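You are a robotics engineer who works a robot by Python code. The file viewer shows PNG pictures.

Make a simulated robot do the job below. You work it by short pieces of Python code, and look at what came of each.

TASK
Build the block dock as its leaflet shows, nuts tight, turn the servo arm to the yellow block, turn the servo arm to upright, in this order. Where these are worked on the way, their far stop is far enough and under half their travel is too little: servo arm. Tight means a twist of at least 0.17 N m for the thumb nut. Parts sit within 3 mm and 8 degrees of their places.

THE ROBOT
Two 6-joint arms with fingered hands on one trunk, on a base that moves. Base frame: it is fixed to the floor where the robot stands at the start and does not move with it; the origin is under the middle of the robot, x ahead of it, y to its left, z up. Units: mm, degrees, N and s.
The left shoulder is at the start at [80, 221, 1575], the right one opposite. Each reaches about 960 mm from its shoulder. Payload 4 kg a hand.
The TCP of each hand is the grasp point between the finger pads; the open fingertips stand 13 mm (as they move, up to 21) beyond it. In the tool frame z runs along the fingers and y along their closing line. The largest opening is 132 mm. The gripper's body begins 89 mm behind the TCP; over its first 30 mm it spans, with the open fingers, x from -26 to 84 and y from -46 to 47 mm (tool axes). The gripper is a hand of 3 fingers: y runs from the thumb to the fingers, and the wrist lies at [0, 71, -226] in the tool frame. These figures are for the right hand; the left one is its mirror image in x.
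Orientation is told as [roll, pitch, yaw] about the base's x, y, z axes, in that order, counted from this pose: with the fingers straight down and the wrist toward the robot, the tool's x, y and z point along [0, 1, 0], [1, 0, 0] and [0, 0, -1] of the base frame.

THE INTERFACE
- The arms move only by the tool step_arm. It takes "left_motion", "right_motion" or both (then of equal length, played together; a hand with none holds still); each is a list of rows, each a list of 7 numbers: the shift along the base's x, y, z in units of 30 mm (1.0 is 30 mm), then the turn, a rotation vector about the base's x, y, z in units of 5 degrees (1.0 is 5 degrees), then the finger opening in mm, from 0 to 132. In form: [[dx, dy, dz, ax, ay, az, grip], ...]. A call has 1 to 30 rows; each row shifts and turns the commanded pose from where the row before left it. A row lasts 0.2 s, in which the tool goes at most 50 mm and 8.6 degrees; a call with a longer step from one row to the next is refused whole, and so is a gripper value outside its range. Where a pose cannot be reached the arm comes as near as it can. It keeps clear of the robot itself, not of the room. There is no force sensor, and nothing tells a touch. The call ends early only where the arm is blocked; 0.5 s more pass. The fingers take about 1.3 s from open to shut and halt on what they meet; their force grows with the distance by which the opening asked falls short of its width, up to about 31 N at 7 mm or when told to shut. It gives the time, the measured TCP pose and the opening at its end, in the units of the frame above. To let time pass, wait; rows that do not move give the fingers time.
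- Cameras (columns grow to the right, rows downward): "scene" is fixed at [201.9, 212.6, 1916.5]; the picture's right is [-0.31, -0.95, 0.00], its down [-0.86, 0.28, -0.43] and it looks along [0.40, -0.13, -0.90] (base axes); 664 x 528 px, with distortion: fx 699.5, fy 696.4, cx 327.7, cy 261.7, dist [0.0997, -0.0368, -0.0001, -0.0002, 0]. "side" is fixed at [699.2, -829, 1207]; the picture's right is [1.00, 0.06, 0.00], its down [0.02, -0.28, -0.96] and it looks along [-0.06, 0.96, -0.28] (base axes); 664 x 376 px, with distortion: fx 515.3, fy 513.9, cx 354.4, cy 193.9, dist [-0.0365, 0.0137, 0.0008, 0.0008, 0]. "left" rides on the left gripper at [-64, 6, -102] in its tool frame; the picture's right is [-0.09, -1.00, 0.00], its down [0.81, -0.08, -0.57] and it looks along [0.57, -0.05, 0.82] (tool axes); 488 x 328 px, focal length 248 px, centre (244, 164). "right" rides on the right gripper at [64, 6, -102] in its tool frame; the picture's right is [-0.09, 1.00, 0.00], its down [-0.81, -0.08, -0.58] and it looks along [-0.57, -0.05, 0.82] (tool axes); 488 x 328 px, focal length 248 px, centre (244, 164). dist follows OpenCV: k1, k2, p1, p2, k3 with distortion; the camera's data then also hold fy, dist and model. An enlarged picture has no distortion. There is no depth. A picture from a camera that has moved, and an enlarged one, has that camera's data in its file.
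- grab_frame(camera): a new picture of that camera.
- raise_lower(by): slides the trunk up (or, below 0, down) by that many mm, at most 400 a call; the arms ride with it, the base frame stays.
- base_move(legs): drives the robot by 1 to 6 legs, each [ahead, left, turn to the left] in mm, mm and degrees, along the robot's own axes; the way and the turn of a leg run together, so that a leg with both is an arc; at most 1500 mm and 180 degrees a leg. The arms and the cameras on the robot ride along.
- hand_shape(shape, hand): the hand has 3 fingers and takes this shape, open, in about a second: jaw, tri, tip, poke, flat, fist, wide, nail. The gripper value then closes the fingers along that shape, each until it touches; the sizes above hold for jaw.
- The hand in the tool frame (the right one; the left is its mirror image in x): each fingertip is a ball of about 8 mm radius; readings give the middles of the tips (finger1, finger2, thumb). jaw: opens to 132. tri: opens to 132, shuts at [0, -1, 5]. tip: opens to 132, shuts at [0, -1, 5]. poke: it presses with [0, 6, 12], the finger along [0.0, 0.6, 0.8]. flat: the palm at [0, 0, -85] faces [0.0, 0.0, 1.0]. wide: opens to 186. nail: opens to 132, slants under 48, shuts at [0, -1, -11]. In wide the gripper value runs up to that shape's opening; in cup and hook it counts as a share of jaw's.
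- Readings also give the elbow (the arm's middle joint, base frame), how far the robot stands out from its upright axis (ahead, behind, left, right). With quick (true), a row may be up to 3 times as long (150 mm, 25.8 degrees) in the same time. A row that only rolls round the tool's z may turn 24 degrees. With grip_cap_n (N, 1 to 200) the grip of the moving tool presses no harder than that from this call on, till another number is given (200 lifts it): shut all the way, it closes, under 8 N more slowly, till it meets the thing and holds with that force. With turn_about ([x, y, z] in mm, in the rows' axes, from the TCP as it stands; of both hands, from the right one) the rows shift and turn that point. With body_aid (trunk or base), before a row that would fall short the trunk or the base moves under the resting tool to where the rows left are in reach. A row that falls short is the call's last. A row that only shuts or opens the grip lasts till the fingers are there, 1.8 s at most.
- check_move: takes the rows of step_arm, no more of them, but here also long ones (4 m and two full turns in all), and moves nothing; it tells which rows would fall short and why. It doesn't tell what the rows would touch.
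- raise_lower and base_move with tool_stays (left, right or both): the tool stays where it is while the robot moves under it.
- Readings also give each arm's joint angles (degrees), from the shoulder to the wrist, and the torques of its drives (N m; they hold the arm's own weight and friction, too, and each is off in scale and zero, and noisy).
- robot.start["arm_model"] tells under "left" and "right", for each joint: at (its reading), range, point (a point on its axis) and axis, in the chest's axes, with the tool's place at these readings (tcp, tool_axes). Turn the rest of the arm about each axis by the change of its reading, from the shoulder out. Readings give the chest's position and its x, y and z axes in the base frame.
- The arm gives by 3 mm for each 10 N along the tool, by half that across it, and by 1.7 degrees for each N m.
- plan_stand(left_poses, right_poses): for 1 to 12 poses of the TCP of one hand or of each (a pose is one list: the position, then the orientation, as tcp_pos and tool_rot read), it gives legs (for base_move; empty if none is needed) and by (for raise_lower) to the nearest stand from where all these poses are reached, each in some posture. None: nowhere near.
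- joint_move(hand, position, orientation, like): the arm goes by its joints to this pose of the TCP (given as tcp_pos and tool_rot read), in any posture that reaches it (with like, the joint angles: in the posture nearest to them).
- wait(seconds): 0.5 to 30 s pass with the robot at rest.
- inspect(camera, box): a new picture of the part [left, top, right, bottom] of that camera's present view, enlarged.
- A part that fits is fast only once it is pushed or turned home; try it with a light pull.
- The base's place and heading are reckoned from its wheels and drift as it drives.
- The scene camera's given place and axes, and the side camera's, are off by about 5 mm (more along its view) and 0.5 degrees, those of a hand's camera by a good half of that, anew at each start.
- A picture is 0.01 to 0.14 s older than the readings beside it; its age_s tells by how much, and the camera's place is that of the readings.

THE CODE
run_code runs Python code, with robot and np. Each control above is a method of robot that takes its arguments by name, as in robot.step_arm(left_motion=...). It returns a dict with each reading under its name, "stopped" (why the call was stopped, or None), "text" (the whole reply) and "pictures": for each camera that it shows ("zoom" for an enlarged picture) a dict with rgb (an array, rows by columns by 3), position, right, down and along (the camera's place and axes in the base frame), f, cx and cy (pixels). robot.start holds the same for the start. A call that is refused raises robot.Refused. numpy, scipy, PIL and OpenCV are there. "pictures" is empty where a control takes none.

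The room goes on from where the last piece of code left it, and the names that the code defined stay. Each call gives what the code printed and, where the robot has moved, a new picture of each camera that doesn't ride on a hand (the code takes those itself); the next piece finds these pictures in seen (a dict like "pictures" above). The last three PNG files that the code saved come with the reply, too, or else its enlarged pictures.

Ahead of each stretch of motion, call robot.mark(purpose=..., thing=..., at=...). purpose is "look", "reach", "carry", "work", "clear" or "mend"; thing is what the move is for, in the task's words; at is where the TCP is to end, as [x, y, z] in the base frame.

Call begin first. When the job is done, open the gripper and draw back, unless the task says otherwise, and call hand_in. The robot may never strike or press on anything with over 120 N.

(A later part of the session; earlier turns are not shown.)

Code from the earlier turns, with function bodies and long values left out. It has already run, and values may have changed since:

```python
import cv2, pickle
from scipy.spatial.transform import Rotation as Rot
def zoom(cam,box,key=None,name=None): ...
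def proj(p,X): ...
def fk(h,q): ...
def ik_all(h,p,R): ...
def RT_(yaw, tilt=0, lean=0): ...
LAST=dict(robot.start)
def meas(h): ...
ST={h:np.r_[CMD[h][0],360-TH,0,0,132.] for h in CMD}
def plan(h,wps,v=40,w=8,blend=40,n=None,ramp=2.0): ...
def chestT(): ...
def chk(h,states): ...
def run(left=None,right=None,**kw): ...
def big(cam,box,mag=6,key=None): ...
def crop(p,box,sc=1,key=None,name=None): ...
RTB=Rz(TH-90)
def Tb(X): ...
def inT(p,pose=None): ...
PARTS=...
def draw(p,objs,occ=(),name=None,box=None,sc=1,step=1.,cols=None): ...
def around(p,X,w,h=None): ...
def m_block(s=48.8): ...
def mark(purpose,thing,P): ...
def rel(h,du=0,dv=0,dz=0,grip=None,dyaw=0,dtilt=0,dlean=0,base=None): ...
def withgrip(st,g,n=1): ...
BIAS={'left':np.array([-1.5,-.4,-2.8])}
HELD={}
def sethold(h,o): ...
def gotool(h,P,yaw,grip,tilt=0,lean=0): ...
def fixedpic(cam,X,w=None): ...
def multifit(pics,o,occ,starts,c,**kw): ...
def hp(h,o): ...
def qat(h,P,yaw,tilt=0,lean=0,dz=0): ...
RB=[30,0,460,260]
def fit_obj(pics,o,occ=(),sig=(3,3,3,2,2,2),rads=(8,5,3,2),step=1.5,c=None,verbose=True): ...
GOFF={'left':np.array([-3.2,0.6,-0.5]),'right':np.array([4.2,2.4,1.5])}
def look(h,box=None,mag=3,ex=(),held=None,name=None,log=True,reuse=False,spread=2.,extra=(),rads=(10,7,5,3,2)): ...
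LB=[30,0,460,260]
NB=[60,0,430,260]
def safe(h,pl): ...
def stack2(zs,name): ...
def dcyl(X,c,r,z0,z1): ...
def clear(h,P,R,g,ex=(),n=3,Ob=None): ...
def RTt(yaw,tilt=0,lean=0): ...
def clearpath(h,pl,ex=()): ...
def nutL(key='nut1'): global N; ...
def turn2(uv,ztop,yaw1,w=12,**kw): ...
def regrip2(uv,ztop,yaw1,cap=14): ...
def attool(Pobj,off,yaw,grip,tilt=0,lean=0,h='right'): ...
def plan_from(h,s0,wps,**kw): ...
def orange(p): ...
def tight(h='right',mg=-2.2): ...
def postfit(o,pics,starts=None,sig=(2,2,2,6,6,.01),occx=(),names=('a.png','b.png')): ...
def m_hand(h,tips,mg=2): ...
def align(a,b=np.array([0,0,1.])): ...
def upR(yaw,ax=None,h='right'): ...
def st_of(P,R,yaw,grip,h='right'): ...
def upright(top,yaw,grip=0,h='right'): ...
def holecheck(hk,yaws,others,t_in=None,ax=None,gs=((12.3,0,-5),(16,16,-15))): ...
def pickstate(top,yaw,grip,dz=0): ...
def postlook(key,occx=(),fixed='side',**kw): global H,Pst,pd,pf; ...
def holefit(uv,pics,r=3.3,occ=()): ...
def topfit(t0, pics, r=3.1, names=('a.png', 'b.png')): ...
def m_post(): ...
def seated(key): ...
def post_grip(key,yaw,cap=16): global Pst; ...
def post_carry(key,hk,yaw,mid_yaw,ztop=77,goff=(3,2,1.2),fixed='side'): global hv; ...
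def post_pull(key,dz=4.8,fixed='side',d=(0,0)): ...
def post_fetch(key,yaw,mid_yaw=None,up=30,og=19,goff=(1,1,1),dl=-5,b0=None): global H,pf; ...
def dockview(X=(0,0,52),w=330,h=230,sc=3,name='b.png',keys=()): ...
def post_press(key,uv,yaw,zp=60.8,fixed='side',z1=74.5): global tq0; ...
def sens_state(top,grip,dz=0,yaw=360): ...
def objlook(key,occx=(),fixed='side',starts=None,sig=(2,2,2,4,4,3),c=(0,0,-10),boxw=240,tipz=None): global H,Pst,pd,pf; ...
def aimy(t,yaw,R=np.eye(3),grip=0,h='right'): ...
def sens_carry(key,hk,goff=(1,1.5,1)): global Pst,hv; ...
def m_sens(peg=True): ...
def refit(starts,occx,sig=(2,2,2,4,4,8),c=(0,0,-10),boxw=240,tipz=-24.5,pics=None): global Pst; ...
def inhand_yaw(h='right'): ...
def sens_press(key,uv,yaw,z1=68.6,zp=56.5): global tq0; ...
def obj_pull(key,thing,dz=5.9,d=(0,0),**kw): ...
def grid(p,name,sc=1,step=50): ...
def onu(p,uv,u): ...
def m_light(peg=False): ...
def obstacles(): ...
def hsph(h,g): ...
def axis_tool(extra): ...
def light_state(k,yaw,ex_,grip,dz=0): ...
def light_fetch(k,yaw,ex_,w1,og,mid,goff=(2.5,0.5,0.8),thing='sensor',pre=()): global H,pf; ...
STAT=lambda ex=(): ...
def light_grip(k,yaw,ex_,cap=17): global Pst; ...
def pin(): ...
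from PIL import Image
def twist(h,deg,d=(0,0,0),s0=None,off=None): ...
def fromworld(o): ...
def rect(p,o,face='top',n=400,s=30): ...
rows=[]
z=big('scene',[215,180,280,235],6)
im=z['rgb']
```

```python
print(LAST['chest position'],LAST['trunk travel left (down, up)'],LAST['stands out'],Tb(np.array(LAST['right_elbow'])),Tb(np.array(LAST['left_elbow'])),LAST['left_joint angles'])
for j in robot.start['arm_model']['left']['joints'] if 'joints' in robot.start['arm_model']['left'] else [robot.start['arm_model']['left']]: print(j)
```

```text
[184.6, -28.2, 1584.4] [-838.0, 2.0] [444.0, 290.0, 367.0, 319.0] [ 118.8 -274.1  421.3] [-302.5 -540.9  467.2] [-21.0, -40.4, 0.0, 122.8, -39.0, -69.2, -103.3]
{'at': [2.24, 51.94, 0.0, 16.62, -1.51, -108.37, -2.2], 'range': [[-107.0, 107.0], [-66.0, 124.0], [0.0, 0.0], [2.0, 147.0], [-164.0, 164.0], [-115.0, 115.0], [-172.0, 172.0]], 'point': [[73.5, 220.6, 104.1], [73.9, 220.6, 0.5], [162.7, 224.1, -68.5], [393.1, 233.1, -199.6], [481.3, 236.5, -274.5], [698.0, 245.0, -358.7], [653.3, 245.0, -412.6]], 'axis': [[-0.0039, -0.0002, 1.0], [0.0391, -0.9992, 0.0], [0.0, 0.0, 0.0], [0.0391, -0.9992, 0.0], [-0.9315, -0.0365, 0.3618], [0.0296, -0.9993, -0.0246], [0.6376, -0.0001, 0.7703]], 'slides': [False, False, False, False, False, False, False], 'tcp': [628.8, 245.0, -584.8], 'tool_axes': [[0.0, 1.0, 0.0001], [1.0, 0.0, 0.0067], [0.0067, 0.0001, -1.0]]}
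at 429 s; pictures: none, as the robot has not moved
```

```python
def okq(q): return q is not None and abs(q[4])<113 and abs(q[5])<168 and abs(q[3])<160 and 8<q[2]<145
for yp,yd in((460.4,270),(280.4,450),(190.4,360),(190.4,180),(460.4,450),(280.4,270)):
    for t,l in((0,0),(10,0),(-10,0),(20,0),(-20,0),(0,10),(0,-10),(0,-20),(0,20)):
        best=None
        for dz in range(0,-600,-10):
            q=qat('right',[318,367,28],yp,t,l,dz); q2=qat('right',[318,367,70],yp,t,l,dz)
            if okq(q) and okq(q2): best=(dz,q); break
        a=qat('right',[0,0,130],yd,t,l); b=qat('right',[0,0,170],yd,t,l)
        print(yp,yd,t,l,best,a,b,'OK' if best and okq(a) and okq(b) else '')
```

```text
460.4 270 0 0 (-390, array([  2.,  70.,  18., -39., -81., -99.])) [-23.   0.  88.  38. -75. 107.] [-23.  -0.  95.  37. -80. 111.] OK
460.4 270 10 0 None [-26.  -5.  93.  35. -65. 103.] [-26.  -6. 100.  34. -71. 107.] 
460.4 270 -10 0 (-260, array([  3.,  60.,  16., -41., -64., -85.])) [-21.   6.  81.  41. -82. 110.] [-21.   6.  88.  41. -87. 115.] OK
460.4 270 20 0 None [-29. -10.  96.  33. -55.  99.] [-29. -11. 104.  31. -60. 103.] 
460.4 270 -20 0 (-200, array([  3.,  50.,  25., -43., -54., -77.])) [-19.  12.  71.  44. -87. 113.] [-19.  11.  79.  44. -93. 117.] OK
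460.4 270 0 10 (-370, array([ -1.,  68.,  18., -50., -80., -93.])) [-18.  -1.  87.  50. -74.  98.] [-18.  -2.  95.  48. -79. 103.] OK
460.4 270 0 -10 (-450, array([   5.,   77.,   17.,  -29.,  -85., -106.])) [-29.   3.  87.  27. -76. 115.] [-29.   2.  94.  27. -82. 118.] OK
460.4 270 0 -20 None [-34.   6.  83.  17. -79. 121.] [-34.   6.  90.  17. -85. 123.] 
460.4 270 0 20 (-370, array([ -4.,  67.,  16., -61., -80., -87.])) [-12.  -2.  84.  61. -76.  89.] [-12.  -3.  92.  60. -79.  95.] OK
280.4 450 0 0 None [ -40.   12.   73.  -32. -110.  -55.] [ -40.   11.   81.  -34. -116.  -60.] 
280.4 450 10 0 (-450, array([  14.,   75.,   18.,   41., -101.,   67.])) [ -37.   18.   65.  -28. -113.  -62.] [ -37.   17.   74.  -30. -119.  -65.] 
280.4 450 -10 0 None [ -43.    7.   79.  -36. -107.  -48.] [ -43.    7.   87.  -37. -112.  -53.] 
280.4 450 20 0 (-310, array([ 15.,  61.,  22.,  44., -88.,  53.])) [ -34.   25.   53.  -25. -114.  -66.] [ -34.   22.   63.  -27. -121.  -70.] 
280.4 450 -20 0 None [ -47.    3.   82.  -40. -103.  -40.] [ -47.    3.   90.  -42. -108.  -44.] 
280.4 450 0 10 None [ -43.   17.   64.  -38. -114.  -53.] [ -43.   16.   73.  -40. -120.  -58.] 
280.4 450 0 -10 None [ -36.    8.   81.  -25. -105.  -58.] [ -36.    7.   88.  -26. -112.  -61.] 
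280.4 450 0 -20 None [ -31.    4.   85.  -17. -100.  -61.] [ -31.    4.   92.  -18. -106.  -63.] 
280.4 450 0 20 None [ -46.   24.   50.  -43. -117.  -49.] [ -46.   21.   61.  -46. -123.  -56.] 
190.4 360 0 0 (-240, array([  9.,  56.,  22.,  20., -42., 149.])) [ -28.   16.   69.   20. -120.   32.] [ -28.   15.   77.   22. -126.   35.] 
190.4 360 10 0 (-210, array([  6.,  56.,  16.,   7., -31., 155.])) [ -23.   13.   72.   25. -118.   24.] [ -23.   12.   80.   27. -124.   28.] 
190.4 360 -10 0 (-280, array([ 12.,  59.,  22.,  30., -50., 147.])) [ -32.   19.   63.   15. -121.   38.] [ -32.   18.   71.   16. -128.   40.] 
190.4 360 20 0 (-210, array([  3.,  51.,  25., -11., -33., 166.])) [ -19.   11.   73.   30. -117.   17.] [ -19.   10.   81.   32. -123.   21.] 
190.4 360 -20 0 (-330, array([ 15.,  66.,  15.,  39., -56., 146.])) [ -35.   24.   53.   10. -121.   44.] [ -35.   22.   64.   11. -129.   46.] 
190.4 360 0 10 (-180, array([ 10.,  51.,  18.,  39., -27., 130.])) [ -26.   23.   55.   23. -123.   30.] [ -26.   21.   65.   25. -130.   34.] 
190.4 360 0 -10 (-340, array([  8.,  66.,  20.,  11., -58., 157.])) [ -30.    9.   79.   16. -114.   33.] [ -30.    9.   86.   17. -121.   35.] 
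190.4 360 0 -20 None [ -33.    4.   86.   11. -107.   34.] [ -33.    3.   93.   12. -113.   35.] 
190.4 360 0 20 (-150, array([ 12.,  48.,  15.,  76., -20.,  93.])) [ -24.   34.   32.   24. -122.   26.] [ -24.   29.   49.   28. -132.   32.] 
190.4 180 0 0 (-240, array([  9.,  56.,  22.,  20., -42., 149.])) [ -38.   -4.   92.  -27.  -58. -134.] [ -38.   -4.  100.  -26.  -64. -138.] OK
190.4 180 10 0 (-210, array([  6.,  56.,  16.,   7., -31., 155.])) [ -43.    0.   88.  -36.  -66. -133.] [ -43.   -0.   95.  -34.  -71. -137.] OK
190.4 180 -10 0 (-280, array([ 12.,  59.,  22.,  30., -50., 147.])) [ -33.   -7.   95.  -17.  -50. -137.] [ -33.   -7.  102.  -16.  -57. -140.] OK
190.4 180 20 0 (-210, array([  3.,  51.,  25., -11., -33., 166.])) [ -47.    5.   81.  -43.  -72. -132.] [ -47.    4.   88.  -41.  -77. -137.] OK
190.4 180 -20 0 (-330, array([ 15.,  66.,  15.,  39., -56., 146.])) [ -27.  -10.   96.   -4.  -43. -144.] [ -27.  -10.  103.   -4.  -49. -145.] OK
190.4 180 0 10 (-180, array([ 10.,  51.,  18.,  39., -27., 130.])) [ -42.   -8.   94.  -40.  -52. -123.] [ -42.   -8.  101.  -37.  -57. -128.] OK
190.4 180 0 -10 (-340, array([  8.,  66.,  20.,  11., -58., 157.])) [ -35.    1.   89.  -18.  -65. -142.] [ -35.    1.   96.  -17.  -72. -144.] OK
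190.4 180 0 -20 None [ -31.    7.   82.  -11.  -72. -147.] [ -31.    6.   90.  -10.  -79. -149.] 
190.4 180 0 20 (-150, array([ 12.,  48.,  15.,  76., -20.,  93.])) [ -47.  -11.   93.  -56.  -48. -108.] [ -47.  -12.  101.  -52.  -52. -115.] OK
460.4 450 0 0 (-390, array([  2.,  70.,  18., -39., -81., -99.])) [ -40.   12.   73.  -32. -110.  -55.] [ -40.   11.   81.  -34. -116.  -60.] 
460.4 450 10 0 None [ -37.   18.   65.  -28. -113.  -62.] [ -37.   17.   74.  -30. -119.  -65.] 
460.4 450 -10 0 (-260, array([  3.,  60.,  16., -41., -64., -85.])) [ -43.    7.   79.  -36. -107.  -48.] [ -43.    7.   87.  -37. -112.  -53.] OK
460.4 450 20 0 None [ -34.   25.   53.  -25. -114.  -66.] [ -34.   22.   63.  -27. -121.  -70.] 
460.4 450 -20 0 (-200, array([  3.,  50.,  25., -43., -54., -77.])) [ -47.    3.   82.  -40. -103.  -40.] [ -47.    3.   90.  -42. -108.  -44.] OK
460.4 450 0 10 (-370, array([ -1.,  68.,  18., -50., -80., -93.])) [ -43.   17.   64.  -38. -114.  -53.] [ -43.   16.   73.  -40. -120.  -58.] 
460.4 450 0 -10 (-450, array([   5.,   77.,   17.,  -29.,  -85., -106.])) [ -36.    8.   81.  -25. -105.  -58.] [ -36.    7.   88.  -26. -112.  -61.] OK
460.4 450 0 -20 None [ -31.    4.   85.  -17. -100.  -61.] [ -31.    4.   92.  -18. -106.  -63.] 
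460.4 450 0 20 (-370, array([ -4.,  67.,  16., -61., -80., -87.])) [ -46.   24.   50.  -43. -117.  -49.] [ -46.   21.   61.  -46. -123.  -56.] 
280.4 270 0 0 None [-23.   0.  88.  38. -75. 107.] [-23.  -0.  95.  37. -80. 111.] 
280.4 270 10 0 (-450, array([  14.,   75.,   18.,   41., -101.,   67.])) [-26.  -5.  93.  35. -65. 103.] [-26.  -6. 100.  34. -71. 107.] OK
280.4 270 -10 0 None [-21.   6.  81.  41. -82. 110.] [-21.   6.  88.  41. -87. 115.] 
280.4 270 20 0 (-310, array([ 15.,  61.,  22.,  44., -88.,  53.])) [-29. -10.  96.  33. -55.  99.] [-29. -11. 104.  31. -60. 103.] OK
280.4 270 -20 0 None [-19.  12.  71.  44. -87. 113.] [-19.  11.  79.  44. -93. 117.] 
280.4 270 0 10 None [-18.  -1.  87.  50. -74.  98.] [-18.  -2.  95.  48. -79. 103.] 
280.4 270 0 -10 None [-29.   3.  87.  27. -76. 115.] [-29.   2.  94.  27. -82. 118.] 
280.4 270 0 -20 None [-34.   6.  83.  17. -79. 121.] [-34.   6.  90.  17. -85. 123.] 
280.4 270 0 20 None [-12.  -2.  84.  61. -76.  89.] [-12.  -3.  92.  60. -79.  95.]
at 429 s; pictures: none, as the robot has not moved
```

```python
ps=inT(big('scene',[0,330,230,528],3)); pdd=inT(big('side',[200,120,420,260],4))
im=ps['rgb'].copy()
for u in range(-500,-150,50):
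    for v in range(-100,300,50):
        x,y=proj(ps,np.array([u,v,-14.])); cv2.circle(im,(int(x),int(y)),3,(255,0,0),-1); cv2.putText(im,'%d,%d'%(u,v),(int(x)+3,int(y)),0,0.38,(0,0,0),1)
Image.fromarray(im).resize((int(im.shape[1]*1.7),int(im.shape[0]*1.7)),Image.LANCZOS).save('a.png'); Image.fromarray(pdd['rgb']).resize((int(pdd['rgb'].shape[1]*1.4),int(pdd['rgb'].shape[0]*1.4)),Image.LANCZOS).save('b.png')
ps2=inT(big('scene',[190,40,380,220],3)); im=ps2['rgb'].copy()
for u in range(150,450,50):
    for v in range(250,500,50):
        x,y=proj(ps2,np.array([u,v,-14.])); cv2.circle(im,(int(x),int(y)),3,(255,0,0),-1); cv2.putText(im,'%d,%d'%(u,v),(int(x)+3,int(y)),0,0.33,(0,0,0),1)
Image.fromarray(im).resize((int(im.shape[1]*1.7),int(im.shape[0]*1.7)),Image.LANCZOS).save('c.png')
for yaw in(90,180,270,360):
    print(yaw,qat('left',[-298,125,28],yaw),qat('left',[-180,125,130],yaw),qat('left',[0,0,84],yaw),qat('left',[0,0,130],yaw))
```

```text
90 [ 18.  34.  19.  40. -72.  54.] [  4.  15.  69.  40. -88.  84.] [-23.   2.  79.  40. -68. 102.] [-23.   0.  88.  38. -74. 108.]
180 [ 11.  10.  58.  14. -30. 160.] [  -6.    4.   84.   -5.  -48. -172.] [ -38.   -2.   83.  -31.  -52. -128.] [ -38.   -4.   92.  -28.  -59. -133.]
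270 [  1.  25.  36. -44. -68. -71.] [-13.  18.  66. -39. -94. -75.] [ -40.   14.   62.  -30. -103.  -50.] [ -40.   12.   73.  -32. -111.  -55.]
360 None [  -4.   30.   46.    3. -116.    5.] [ -27.   18.   57.   19. -111.   29.] [ -28.   16.   69.   20. -119.   33.]
at 429 s; pictures: a.png, b.png, c.png
```

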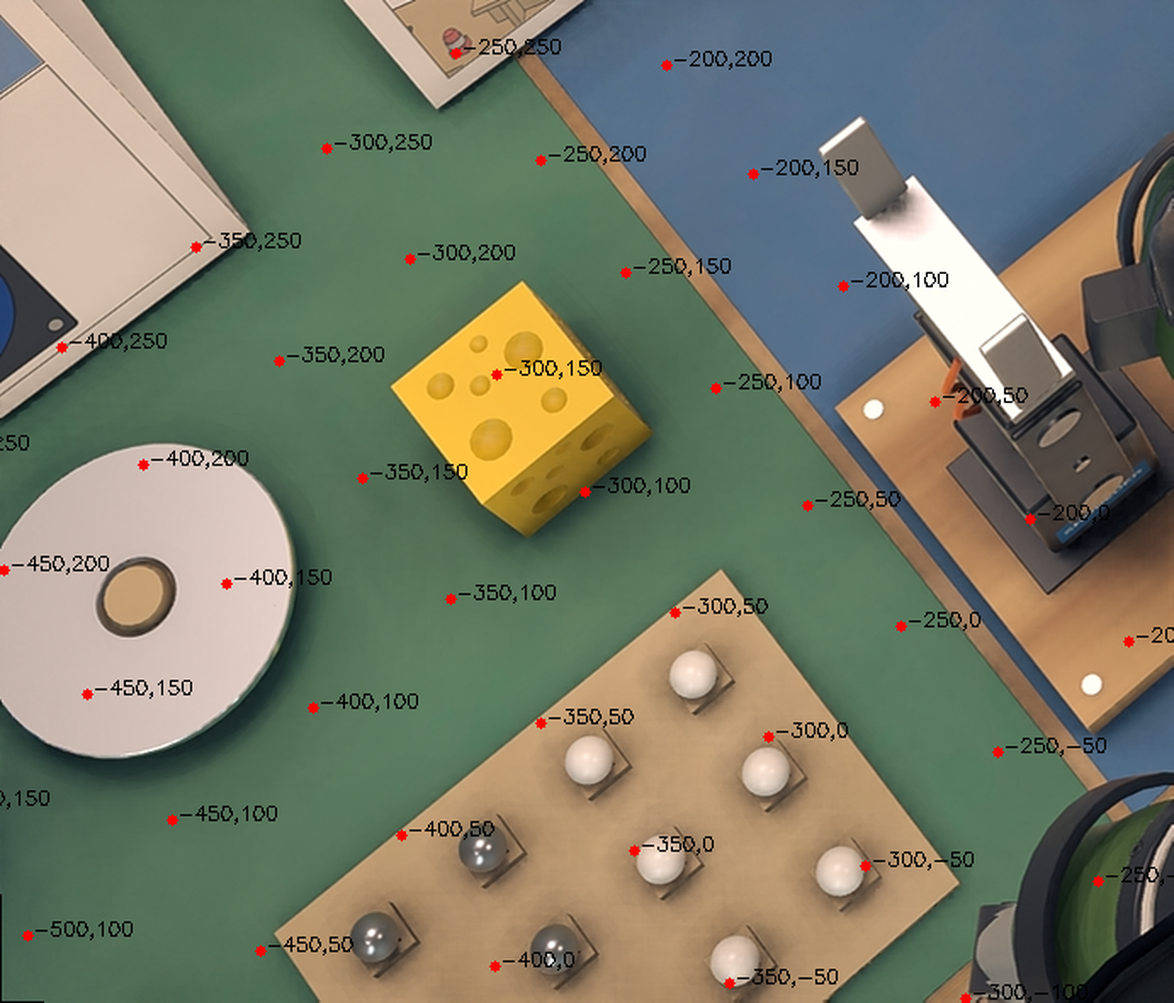

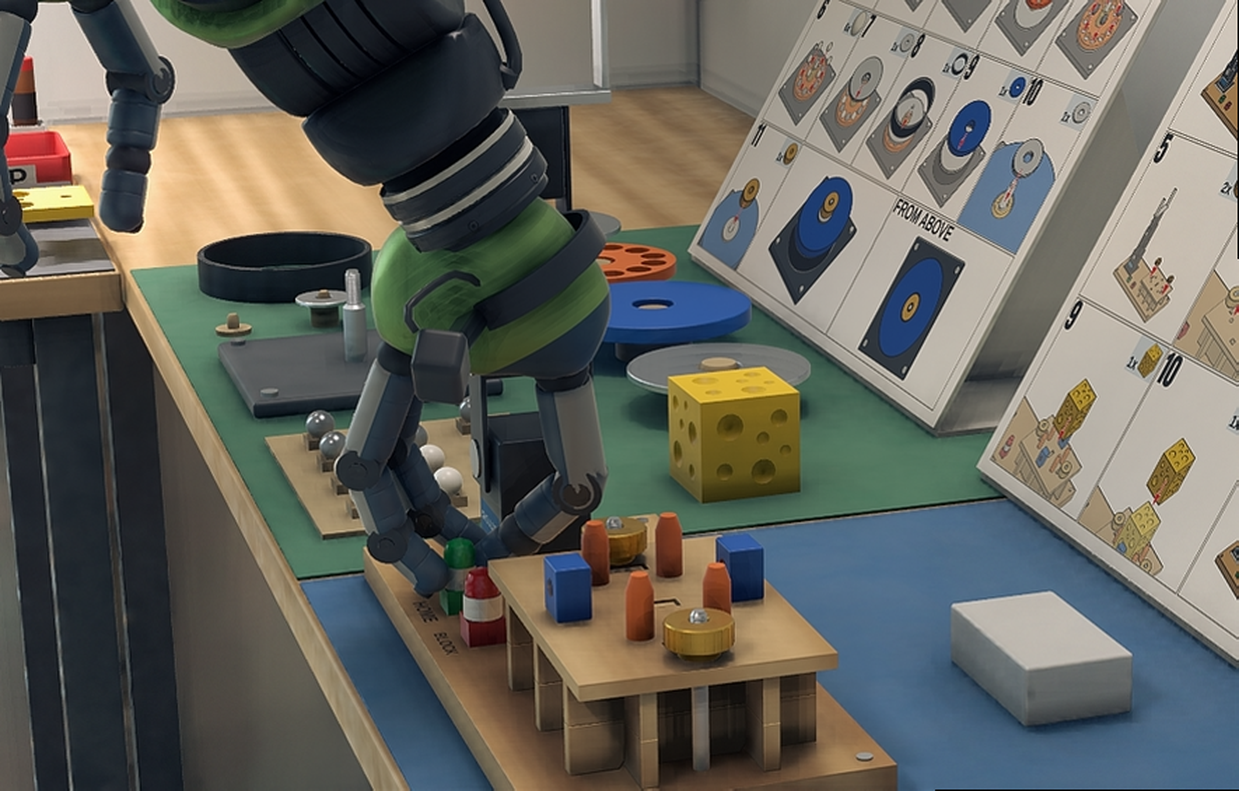

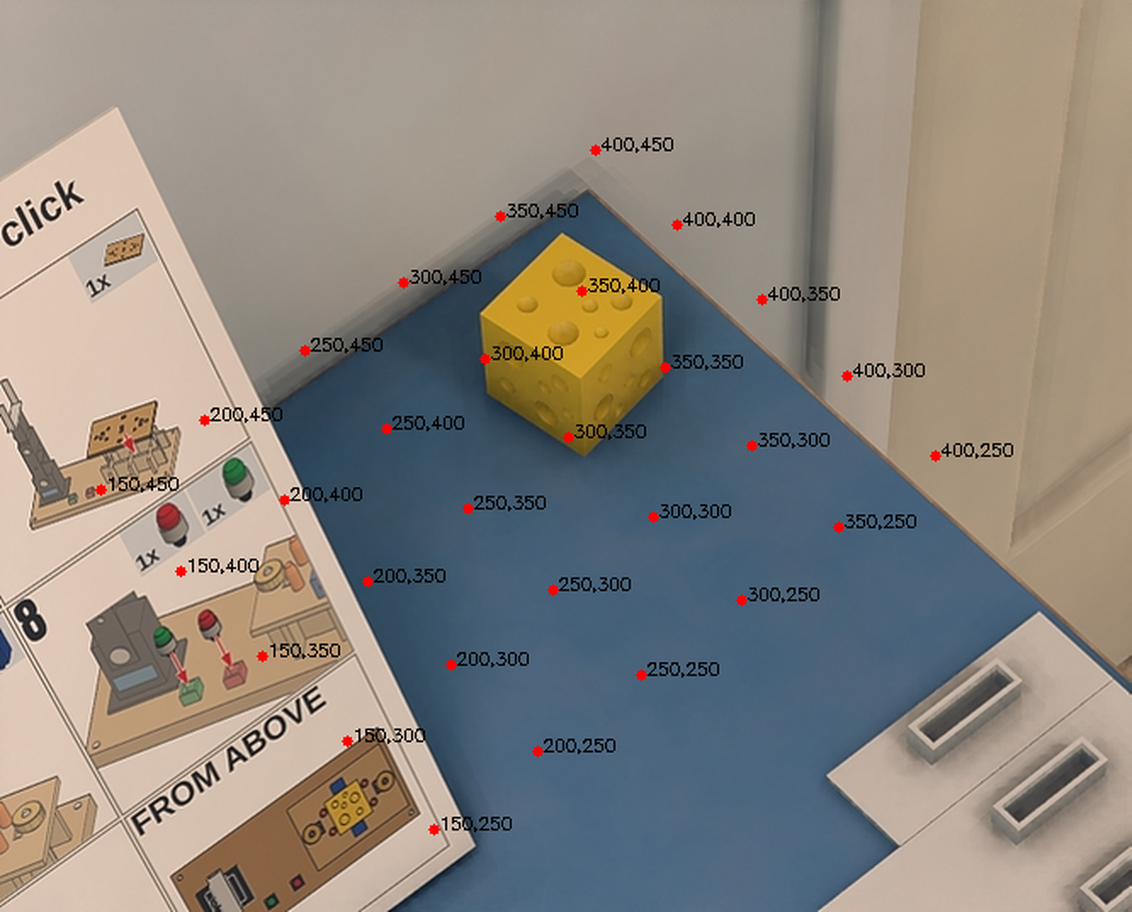

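```python
def armpts(h,s,dz=0):
    c,Rc=chestT(); off=meas(h)[0]-(c+Rc@fk(h,LAST[h+'_joint angles'])[0]); c=c+[0,0,dz]
    so=ik_all(h,Rc.T@(s[:3]-c-off),Rc.T@RT_(*s[3:6]))
    if not so: return None
    _,_,P,A=fk(h,so[1]); P=[Tb(c+off+Rc@p)+BIAS[h] for p in P]; ax=RTB.T@Rc@A[4]
    X=[[*(P[3]+(P[4]-P[3])*t),48] for t in np.linspace(0,1,12)]+[[*(P[4]+ax*k*22),46] for k in(-1,1)]+[[*P[2],75]]+[[*(P[1]+(P[2]-P[1])*t),70] for t in np.linspace(0,1,8)]
    return np.array(X)
def armclear(h,pl,dz=0,ex=('table',)):
    Ob=obstacles(); res={}
    for i,s in enumerate(pl):
        X=armpts(h,s,dz)
        if X is None: print('unreachable',i); continue
        for k,f in Ob.items():
            if k in ex: continue
            d=round(float((f(X[:,:3])-X[:,3]).min()),1)
            if k not in res or d<res[k][0]: res[k]=(d,i)
    print('  arm',sorted(res.items(),key=lambda x:x[1])[:3])
BIAS['left']=np.array([2.7,1.5,-5.5]); kL=PARTS['kL']; kR=PARTS['kR']
gL=attool(kL.t,[0,-0.5,-7],271.3,72,h='left'); print(gL)
l1=gotool('left',[-298,-50,135],258,68); l2=gotool('left',[-298,122,105],271.3,72); l3=rel('left',0,0,24,base=gL)
plL=plan('left',[l1,l2,l3],v=34,w=8,blend=[70,50],ramp=3); chk('left',plL); clearpath('left',plL,('table',)); armclear('left',np.vstack([plL,gL]))
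print(clear('left',Tb(gL[:3])+BIAS['left'],RTt(*gL[3:6]),72,('table',)))
BIAS['right']=np.array([1.7,1.5,-4.8])
o=rel('right',0,0,-0.8,grip=26); r1=rel('right',6,-3,60,grip=26)
DZ=-220; gR=attool(kR.t,[0,-0.5,-13],460.4,74,tilt=-15,h='right'); r3=rel('right',0,-12,45-DZ,base=gR)
r2=gotool('right',[60,0,230],495,50,-12,-4)
plR=plan_from('right',o,[r1,r2,r3],v=36,w=8,blend=[20,150],ramp=3); chk('right',plR); clearpath('right',plR,('table',)); armclear('right',plR)
print(len(plL),len(plR)); print(np.array([Tb(s[:3]) for s in plR]).round(0).tolist()); print(np.array([Tb(s[:3]) for s in plL]).round(0).tolist())
```

```text
[569.1 461.  841.2 271.3   0.    0.   72. ]
left 14 rows; qmin [ -19.  -40.    0.   51.  -42.  -85. -106.] qmax [  2.  19.   0. 123. -38. -70. -77.] maxstep 10.0
  clear [('kL', (14.9, 13)), ('servo', (36.0, 8)), ('board', (64.7, 13)), ('leaf', (106.4, 13)), ('green', (137.5, 5))]
  arm [('servo', (6.0, 14)), ('kL', (168.6, 14)), ('leaf', (176.2, 14))]
[(11.1, 'kL'), (43.0, 'servo'), (52.2, 'board')]
right 24 rows; qmin [ -52.   -6.    0.   46.  -38.  -84. -109.] qmax [  3.  45.   0. 110. -29. -56. -89.] maxstep 9.0
  clear [('green', (5.0, 0)), ('sockG', (7.8, 0)), ('board', (9.0, 0)), ('servo', (10.2, 0)), ('red', (25.6, 1))]
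  arm [('servo', (26.0, 0)), ('post2', (172.3, 0)), ('deck', (173.3, 0))]
14 24
[[-141.0, -43.0, 32.0], [-139.0, -43.0, 49.0], [-135.0, -44.0, 78.0], [-113.0, -40.0, 104.0], [-85.0, -34.0, 125.0], [-58.0, -28.0, 146.0], [-31.0, -21.0, 167.0], [-3.0, -12.0, 186.0], [24.0, 2.0, 204.0], [50.0, 19.0, 218.0], [76.0, 40.0, 231.0], [100.0, 64.0, 241.0], [122.0, 89.0, 248.0], [143.0, 117.0, 254.0], [163.0, 145.0, 258.0], [184.0, 173.0, 263.0], [204.0, 201.0, 268.0], [224.0, 230.0, 272.0], [244.0, 258.0, 277.0], [265.0, 286.0, 281.0], [285.0, 314.0, 286.0], [302.0, 338.0, 290.0], [312.0, 352.0, 292.0], [315.0, 357.0, 293.0]]
[[-233.0, -175.0, 159.0], [-241.0, -161.0, 157.0], [-254.0, -137.0, 153.0], [-269.0, -108.0, 149.0], [-283.0, -79.0, 144.0], [-293.0, -48.0, 139.0], [-299.0, -16.0, 134.0], [-301.0, 17.0, 129.0], [-301.0, 49.0, 123.0], [-301.0, 82.0, 117.0], [-301.0, 112.0, 104.0], [-300.0, 122.0, 79.0], [-300.0, 123.0, 63.0], [-300.0, 123.0, 57.0]]
at 429 s; pictures: none, as the robot has not moved
```

```python
X=armpts('right',ST['right'])
for cam,box,nm in(('side',[130,0,340,200],'a.png'),('scene',[210,310,440,470],'b.png')):
    q=inT(big(cam,box,4)); im=q['rgb'].copy()
    for x in X[[0,3,5,7,8,9,10,11,12,13]]:
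        c=proj(q,x[:3]); d=(x[:3]-q['position'])@q['along']; cv2.circle(im,(int(c[0]),int(c[1])),int(x[3]*q['f']/d),(255,255,0),1); cv2.circle(im,(int(c[0]),int(c[1])),2,(255,0,0),-1)
    Image.fromarray(im).resize((int(im.shape[1]*1.3),int(im.shape[0]*1.3)),Image.LANCZOS).save(nm)
X=armpts('left',gL); Ob=obstacles(); print(np.c_[X,Ob['servo'](X[:,:3])].round(0)[:14])
```

```text
[[-224.  -83.  356.   48.  116.]
 [-225.  -64.  346.   48.  102.]
 [-225.  -45.  337.   48.   90.]
 [-225.  -26.  328.   48.   81.]
 [-225.   -7.  318.   48.   77.]
 [-225.   12.  309.   48.   68.]
 [-226.   31.  300.   48.   58.]
 [-226.   50.  290.   48.   54.]
 [-226.   69.  281.   48.   57.]
 [-226.   88.  272.   48.   68.]
 [-226.  107.  263.   48.   82.]
 [-227.  126.  253.   48.   99.]
 [-243.  133.  267.   46.  113.]
 [-210.  120.  240.   46.   88.]]
at 429 s; pictures: a.png, b.png
```

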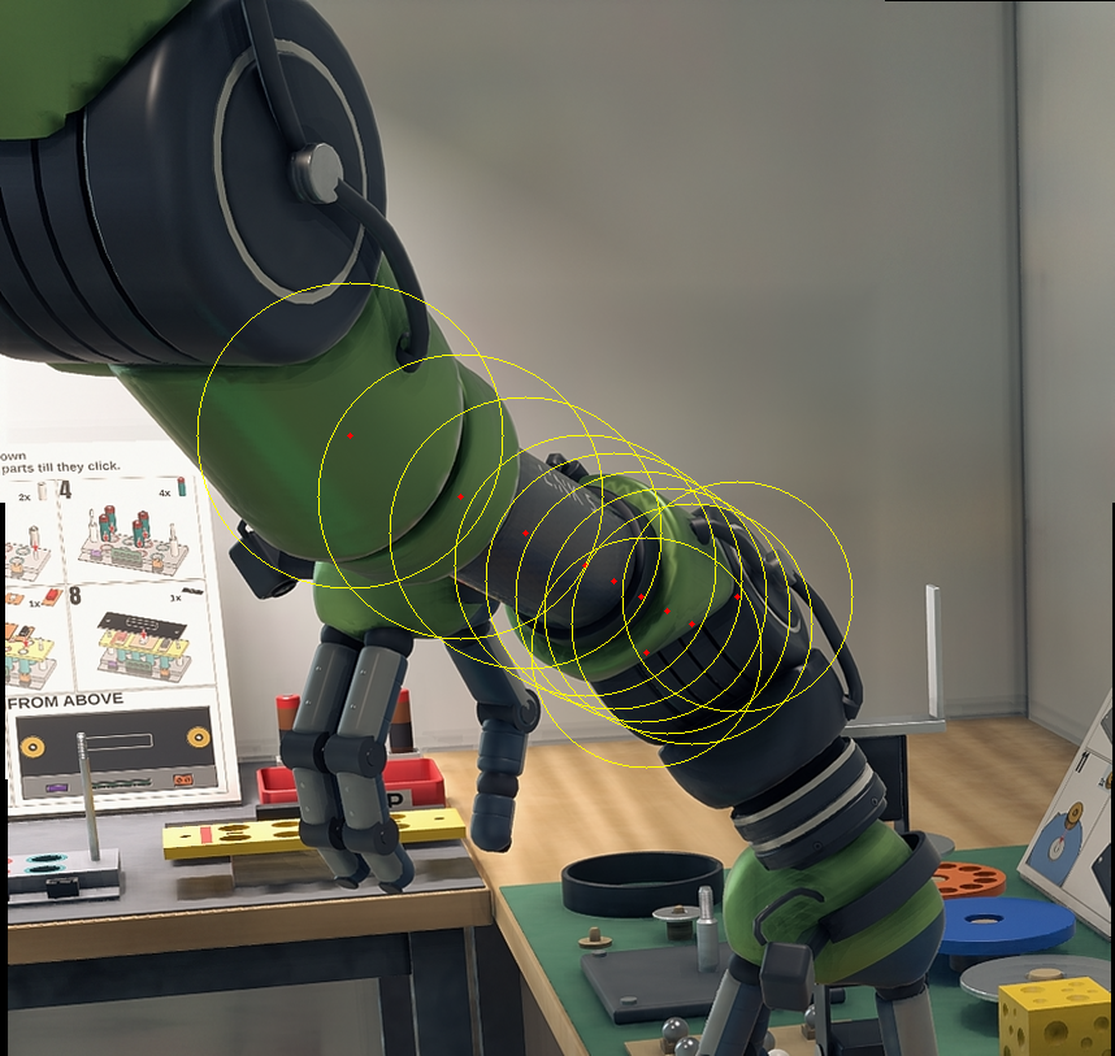

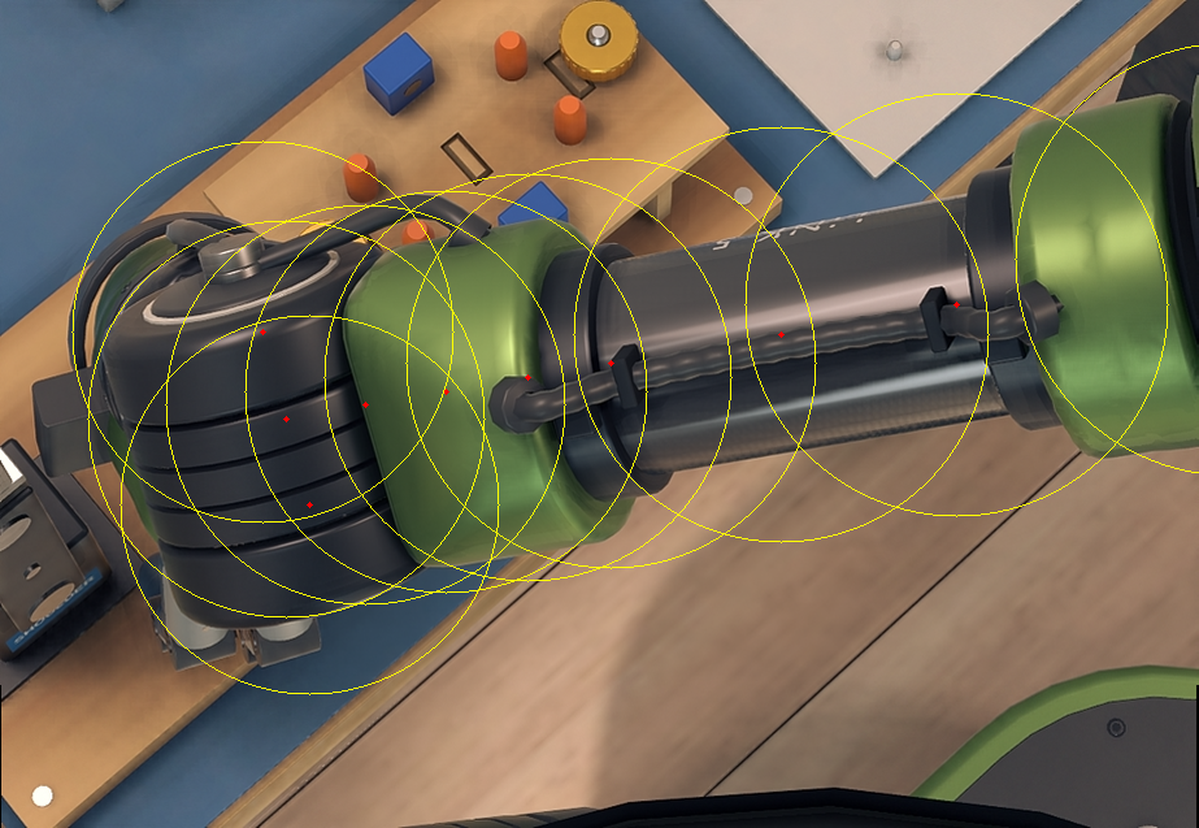

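```python
gL=attool(kL.t,[0,-0.5,-7],271.3,72,lean=-4,h='left')
l1=gotool('left',[-300,-50,135],258,68,0,-3); l2=gotool('left',[-302,122,105],271.3,72,0,-4); l3=rel('left',0,0,5,base=gL)
plL=plan('left',[l1,l2,l3],v=34,w=8,blend=[70,45],ramp=4,n=20); chk('left',plL); clearpath('left',plL,('table',)); armclear('left',np.vstack([plL,gL])); safe('left',plL); safe('right',plR)
mark('clear','green light',r1[:3]); run(right=np.array([o]))
mark('reach','yellow block',gL[:3]); run(left=plL,right=plR)
print(LAST['left_fingertips'])
q=dockview(X=(0,10,52),keys=('post4','sA')); q=dockview(X=(-115,-42,22),keys=('red','green'),w=200,h=140,sc=4,name='c.png')
```

```text
left 20 rows; qmin [ -20.  -40.    0.   46.  -39.  -84. -108.] qmax [  4.  21.   0. 123. -36. -70. -77.] maxstep 8.0
  clear [('kL', (10.2, 19)), ('servo', (39.6, 7)), ('board', (55.4, 19)), ('leaf', (98.7, 19)), ('green', (139.7, 7))]
  arm [('servo', (17.1, 20)), ('kL', (170.1, 20)), ('leaf', (178.7, 20))]
right t 430.9 tcp(table) [-142.3  -42.8   28.4] err [-0.5  0.9  2.4] rot err [-0.1 -0.  -0.9] gap 26.0 q [-53.0, 13.5, 0.0, 54.7, -33.1, -56.4, -86.5] chest z 1585.6
left t 437.1 tcp(table) [-300.2  122.6   37.4] err [-0.6  0.7 -0.8] rot err [0.1 0.1 0.1] gap 71.0 q [3.2, 20.2, 0.0, 46.6, -38.5, -70.6, -76.7] chest z 1585.4
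right t 437.1 tcp(table) [313.2 356.8 293.9] err [0.1 2.  1.3] rot err [ 0.1  0.3 -0.9] gap 74.0 q [2.6, 44.2, 0.0, 48.6, -37.5, -72.7, -92.2] chest z 1585.4
[[-11.3, 42.4, 5.0], [11.2, 43.0, 4.5], [0.0, -44.6, 3.2]]
  q 0.971 [30.4  13.97 65.01] [-0.05 -0.    0.  ]
  q 0.971 [30.4  13.97 65.  ] [-0.05 -0.    0.  ]
  q 0.877 [ 0.34 31.98 61.74] [ 0.39  0.23 -0.  ]
  q 0.877 [ 0.34 31.98 61.74] [0.38 0.23 0.  ]
  q 0.854 [-96.71 -42.14  28.18] [ 0.14 -0.08  0.  ]
  q 0.854 [-96.71 -42.13  28.18] [ 0.14 -0.08  0.  ]
  q 0.798 [-134.66  -42.22   27.81] [ 0.01  0.2  -0.  ]
  q 0.797 [-134.67  -42.22   27.82] [ 0.02  0.19 -0.  ]
at 437 s; pictures: scene, side, b.png, c.png
```

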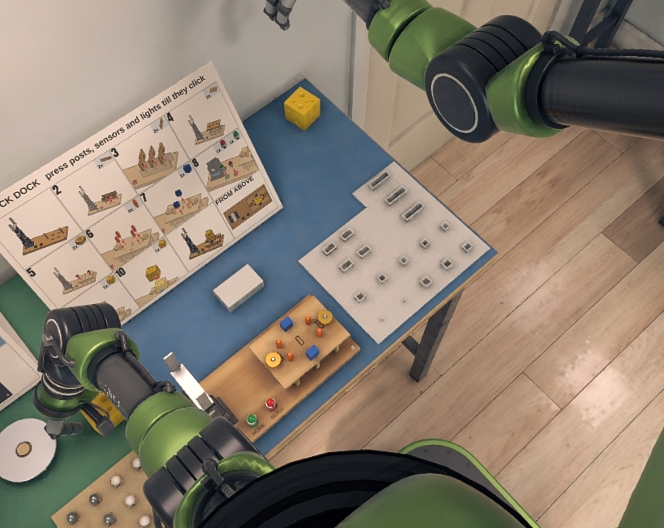

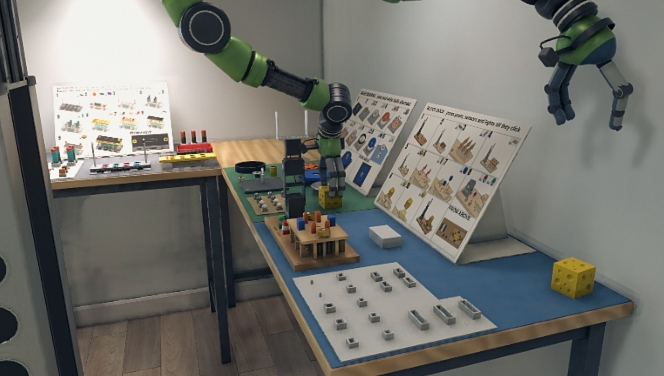

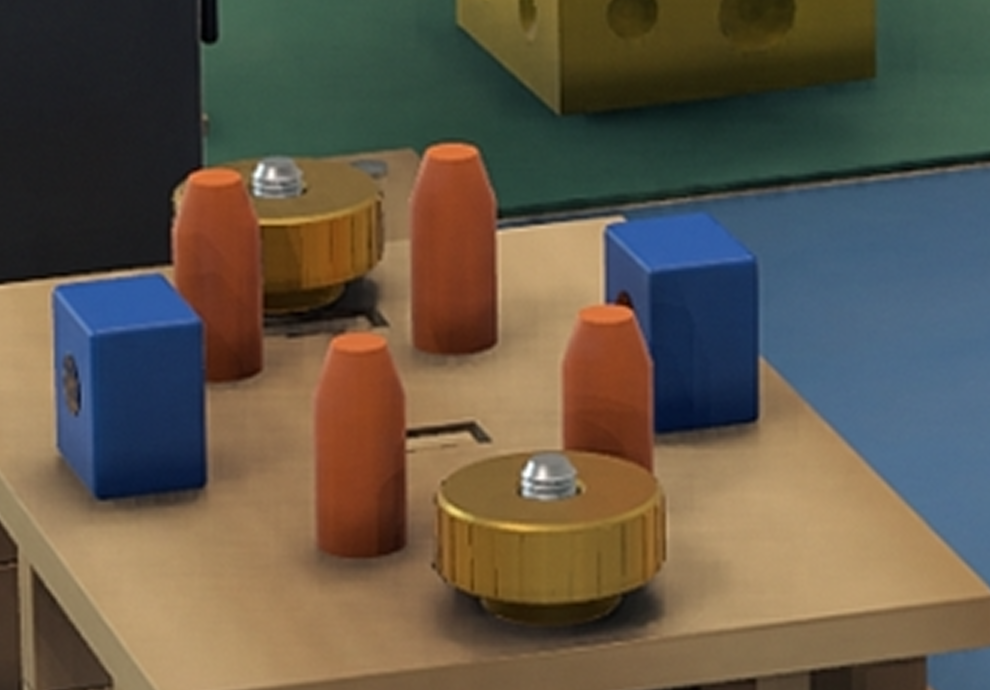

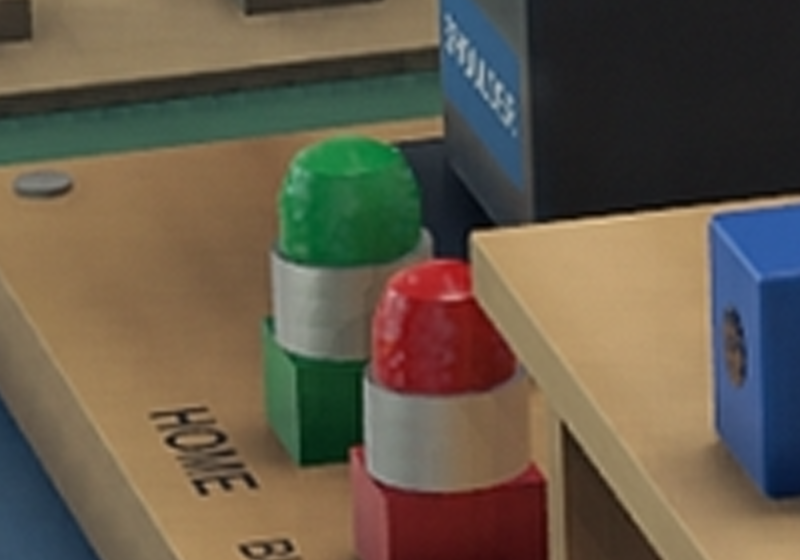

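```python
print(LB,RB,NB)
pf,H=look('left',box=[60,0,430,300],name='a.png')
print('block top in tool',H.R.T@(kL.t-H.t), Rot.from_matrix(H.R.T@kL.R@np.diag([1,-1,-1])).as_euler('xyz',degrees=True))
q=fixedpic('side',kL.t+[0,0,0]); draw(q,[kL],[],'b.png',box=around(q,kL.t,330,260),sc=3)
im=Image.open('b.png'); im=np.array(im); qq=crop(q,around(q,kL.t,330,260),3)
for t,r_ in zip(np.array(LAST['left_fingertips']),(8,8,9)):
    x=H.t+H.R@t; c=proj(qq,x); cv2.circle(im,(int(c[0]),int(c[1])),int(r_*qq['f']/((x-qq['position'])@qq['along'])),(255,0,0),1)
Image.fromarray(im).save('b.png')
```

```text
[30, 0, 460, 260] [30, 0, 460, 260] [60, 0, 430, 260]
  cam q [0.37, 0.19, 0.19, 0.05, 0.05, 0.05, 0.04] n 168 moved [-0.18 -3.76  0.76  0.07 -0.01  0.03] sd [0.48 0.31 0.26 0.12 0.18 0.16]
  tool [-304.7   123.73   32.45] cam-given [-3.7 -3.5  0.1] bias [-5.21  0.46 -5.76] [-0.1  0.1  0.2]
block top in tool [ 0.8  7.1 -1.7] [ 0.3 -4.2 90.1]
at 437 s; pictures: a.png, b.png
```

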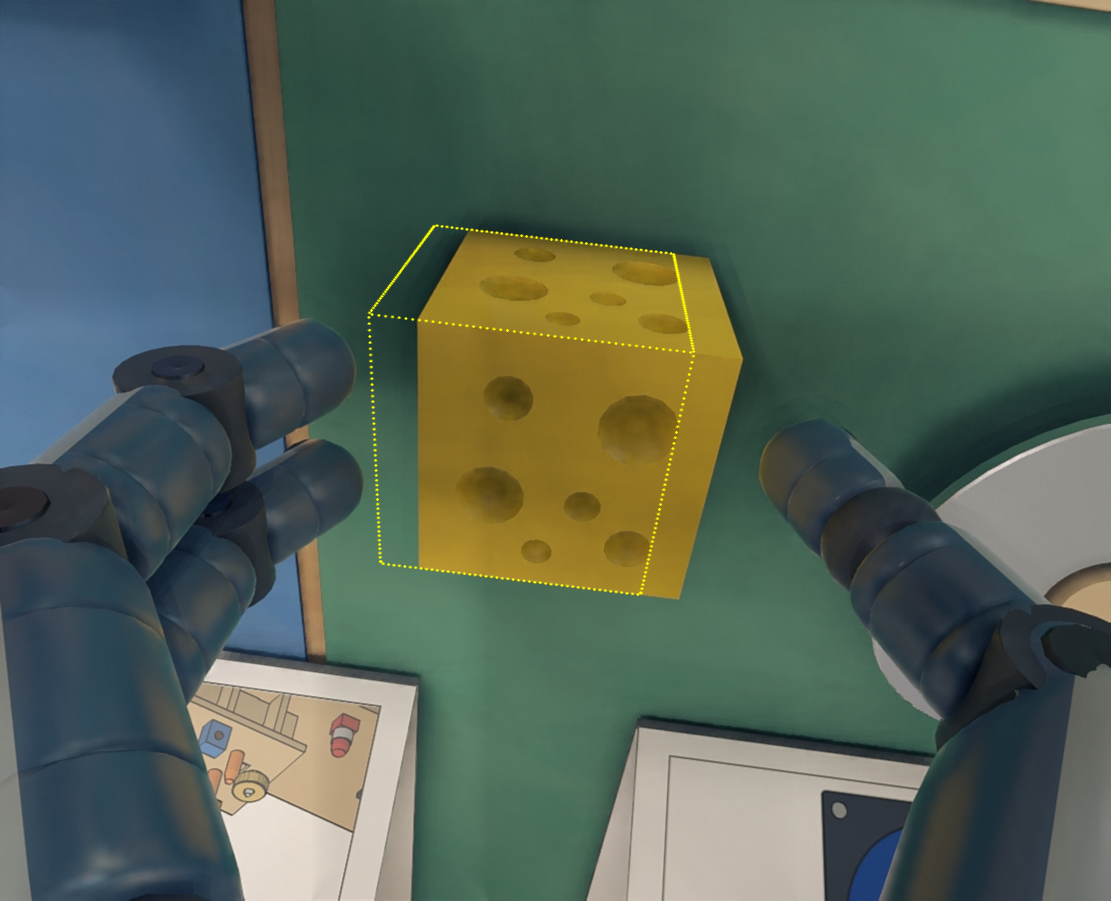

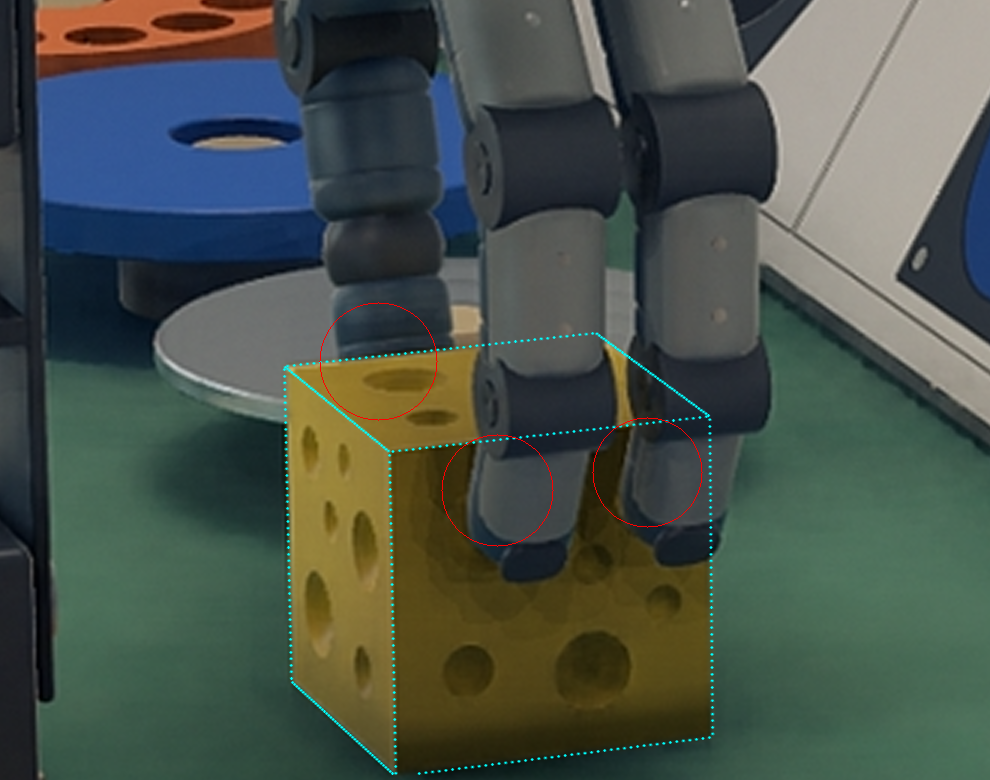

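```python
GOFF['left']=np.array([4.,-3,0]); pf,H=look('left',reuse=True,name='a.png')
print('block top in tool',H.R.T@(kL.t-H.t), Rot.from_matrix(H.R.T@kL.R@np.diag([1,-1,-1])).as_euler('xyz',degrees=True))
```

```text
cam q [0.93, 0.93, 0.93, 0.93, 0.93, 0.93, 0.41] n 168 moved [-0.14 -0.29 -0.02  0.09  0.1   0.09] sd [0.33 0.26 0.18 0.11 0.13 0.12]
  tool [-297.43  123.93   32.39] cam-given [ 3.9 -3.3 -0. ] bias [ 2.06  0.66 -5.82] [-0.1  0.2  0.2]
block top in tool [ 0.8 -0.2 -2.3] [ 0.3 -4.  90.2]
at 437 s; pictures: a.png
```

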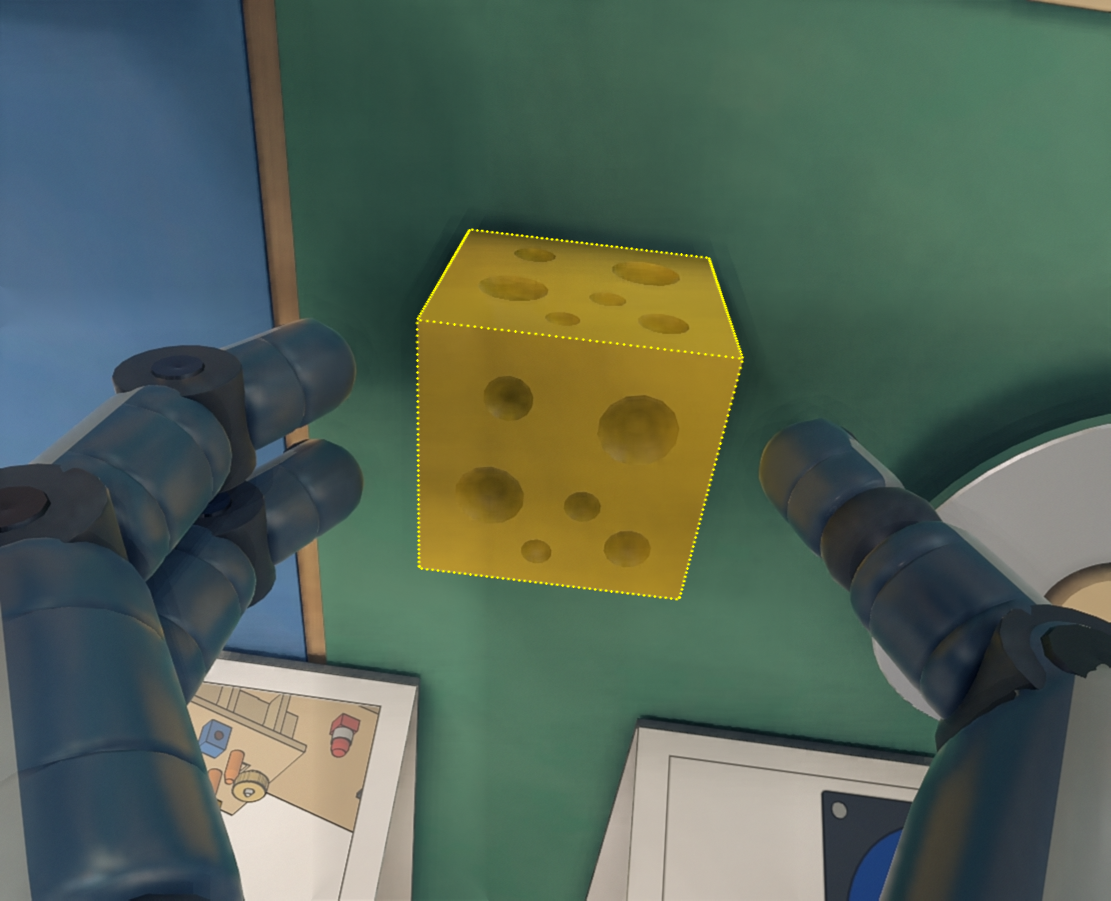

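```python
g=attool(kL.t,[0,-0.6,-7.3],271.2,58,lean=-4,h='left'); mark('reach','yellow block',g[:3])
run(left=withgrip(plan('left',[g],v=4,ramp=1),0),grip_cap_n=14); print(LAST['left_fingertips'])
def blook(h,key,fixed=('side',),starts=None,sig=(2,2,2,3,3,3),occx=(),box=(60,0,430,300),w=420):
    global pf,H,Blk,pds
    pf,H=look(h,box=list(box),ex=(key,),held=Blk); Blk=hp(h,Blk); pds=[fixedpic(c,Blk.t+[0,0,-24]) for c in fixed]
    occ=[tight(h,mg=-1.2)]+list(occx)
    Blk=multifit([pf]+pds,Blk,occ,starts or [(0,0,0,0,0,0),(0,0,1.5,0,0,0),(0,0,-1.5,0,0,0),(0,0,0,0,3,0),(0,0,0,0,-3,0)],(0,0,-12),sig=sig,rads=(12,8,5,3,2),step=1.2); sethold(h,Blk)
    print('  bottom',(Blk.t+Blk.R@[0,0,-48.8]).round(2),'sd',Blk.sd.round(2))
    draw(pf,[Blk]+STAT((key,)),occ[:1],'a.png',step=1.5)
    draw(pds[0],[Blk]+list(occx),occ[:1],'b.png',box=around(pds[0],Blk.t+[0,0,-30],w,w*.8),sc=2.5,step=1.5)
Blk=m_block(); Rg=RTt(*g[3:6]); HELD['left']=(np.array([0,-0.6,-7.3]),Rg.T@kL.R)
```

```text
left t 439.0 tcp(table) [-299.1  123.9   31.9] err [-0.2  0.4 -1.3] rot err [0.1 0.1 0.2] gap 44.2 q [3.2, 21.1, 0.0, 44.2, -38.9, -69.5, -75.7] chest z 1585.4
[[-12.3, 31.3, 5.4], [12.6, 31.1, 5.0], [-0.1, -28.9, 3.6]]
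at 439 s; pictures: scene, side
```

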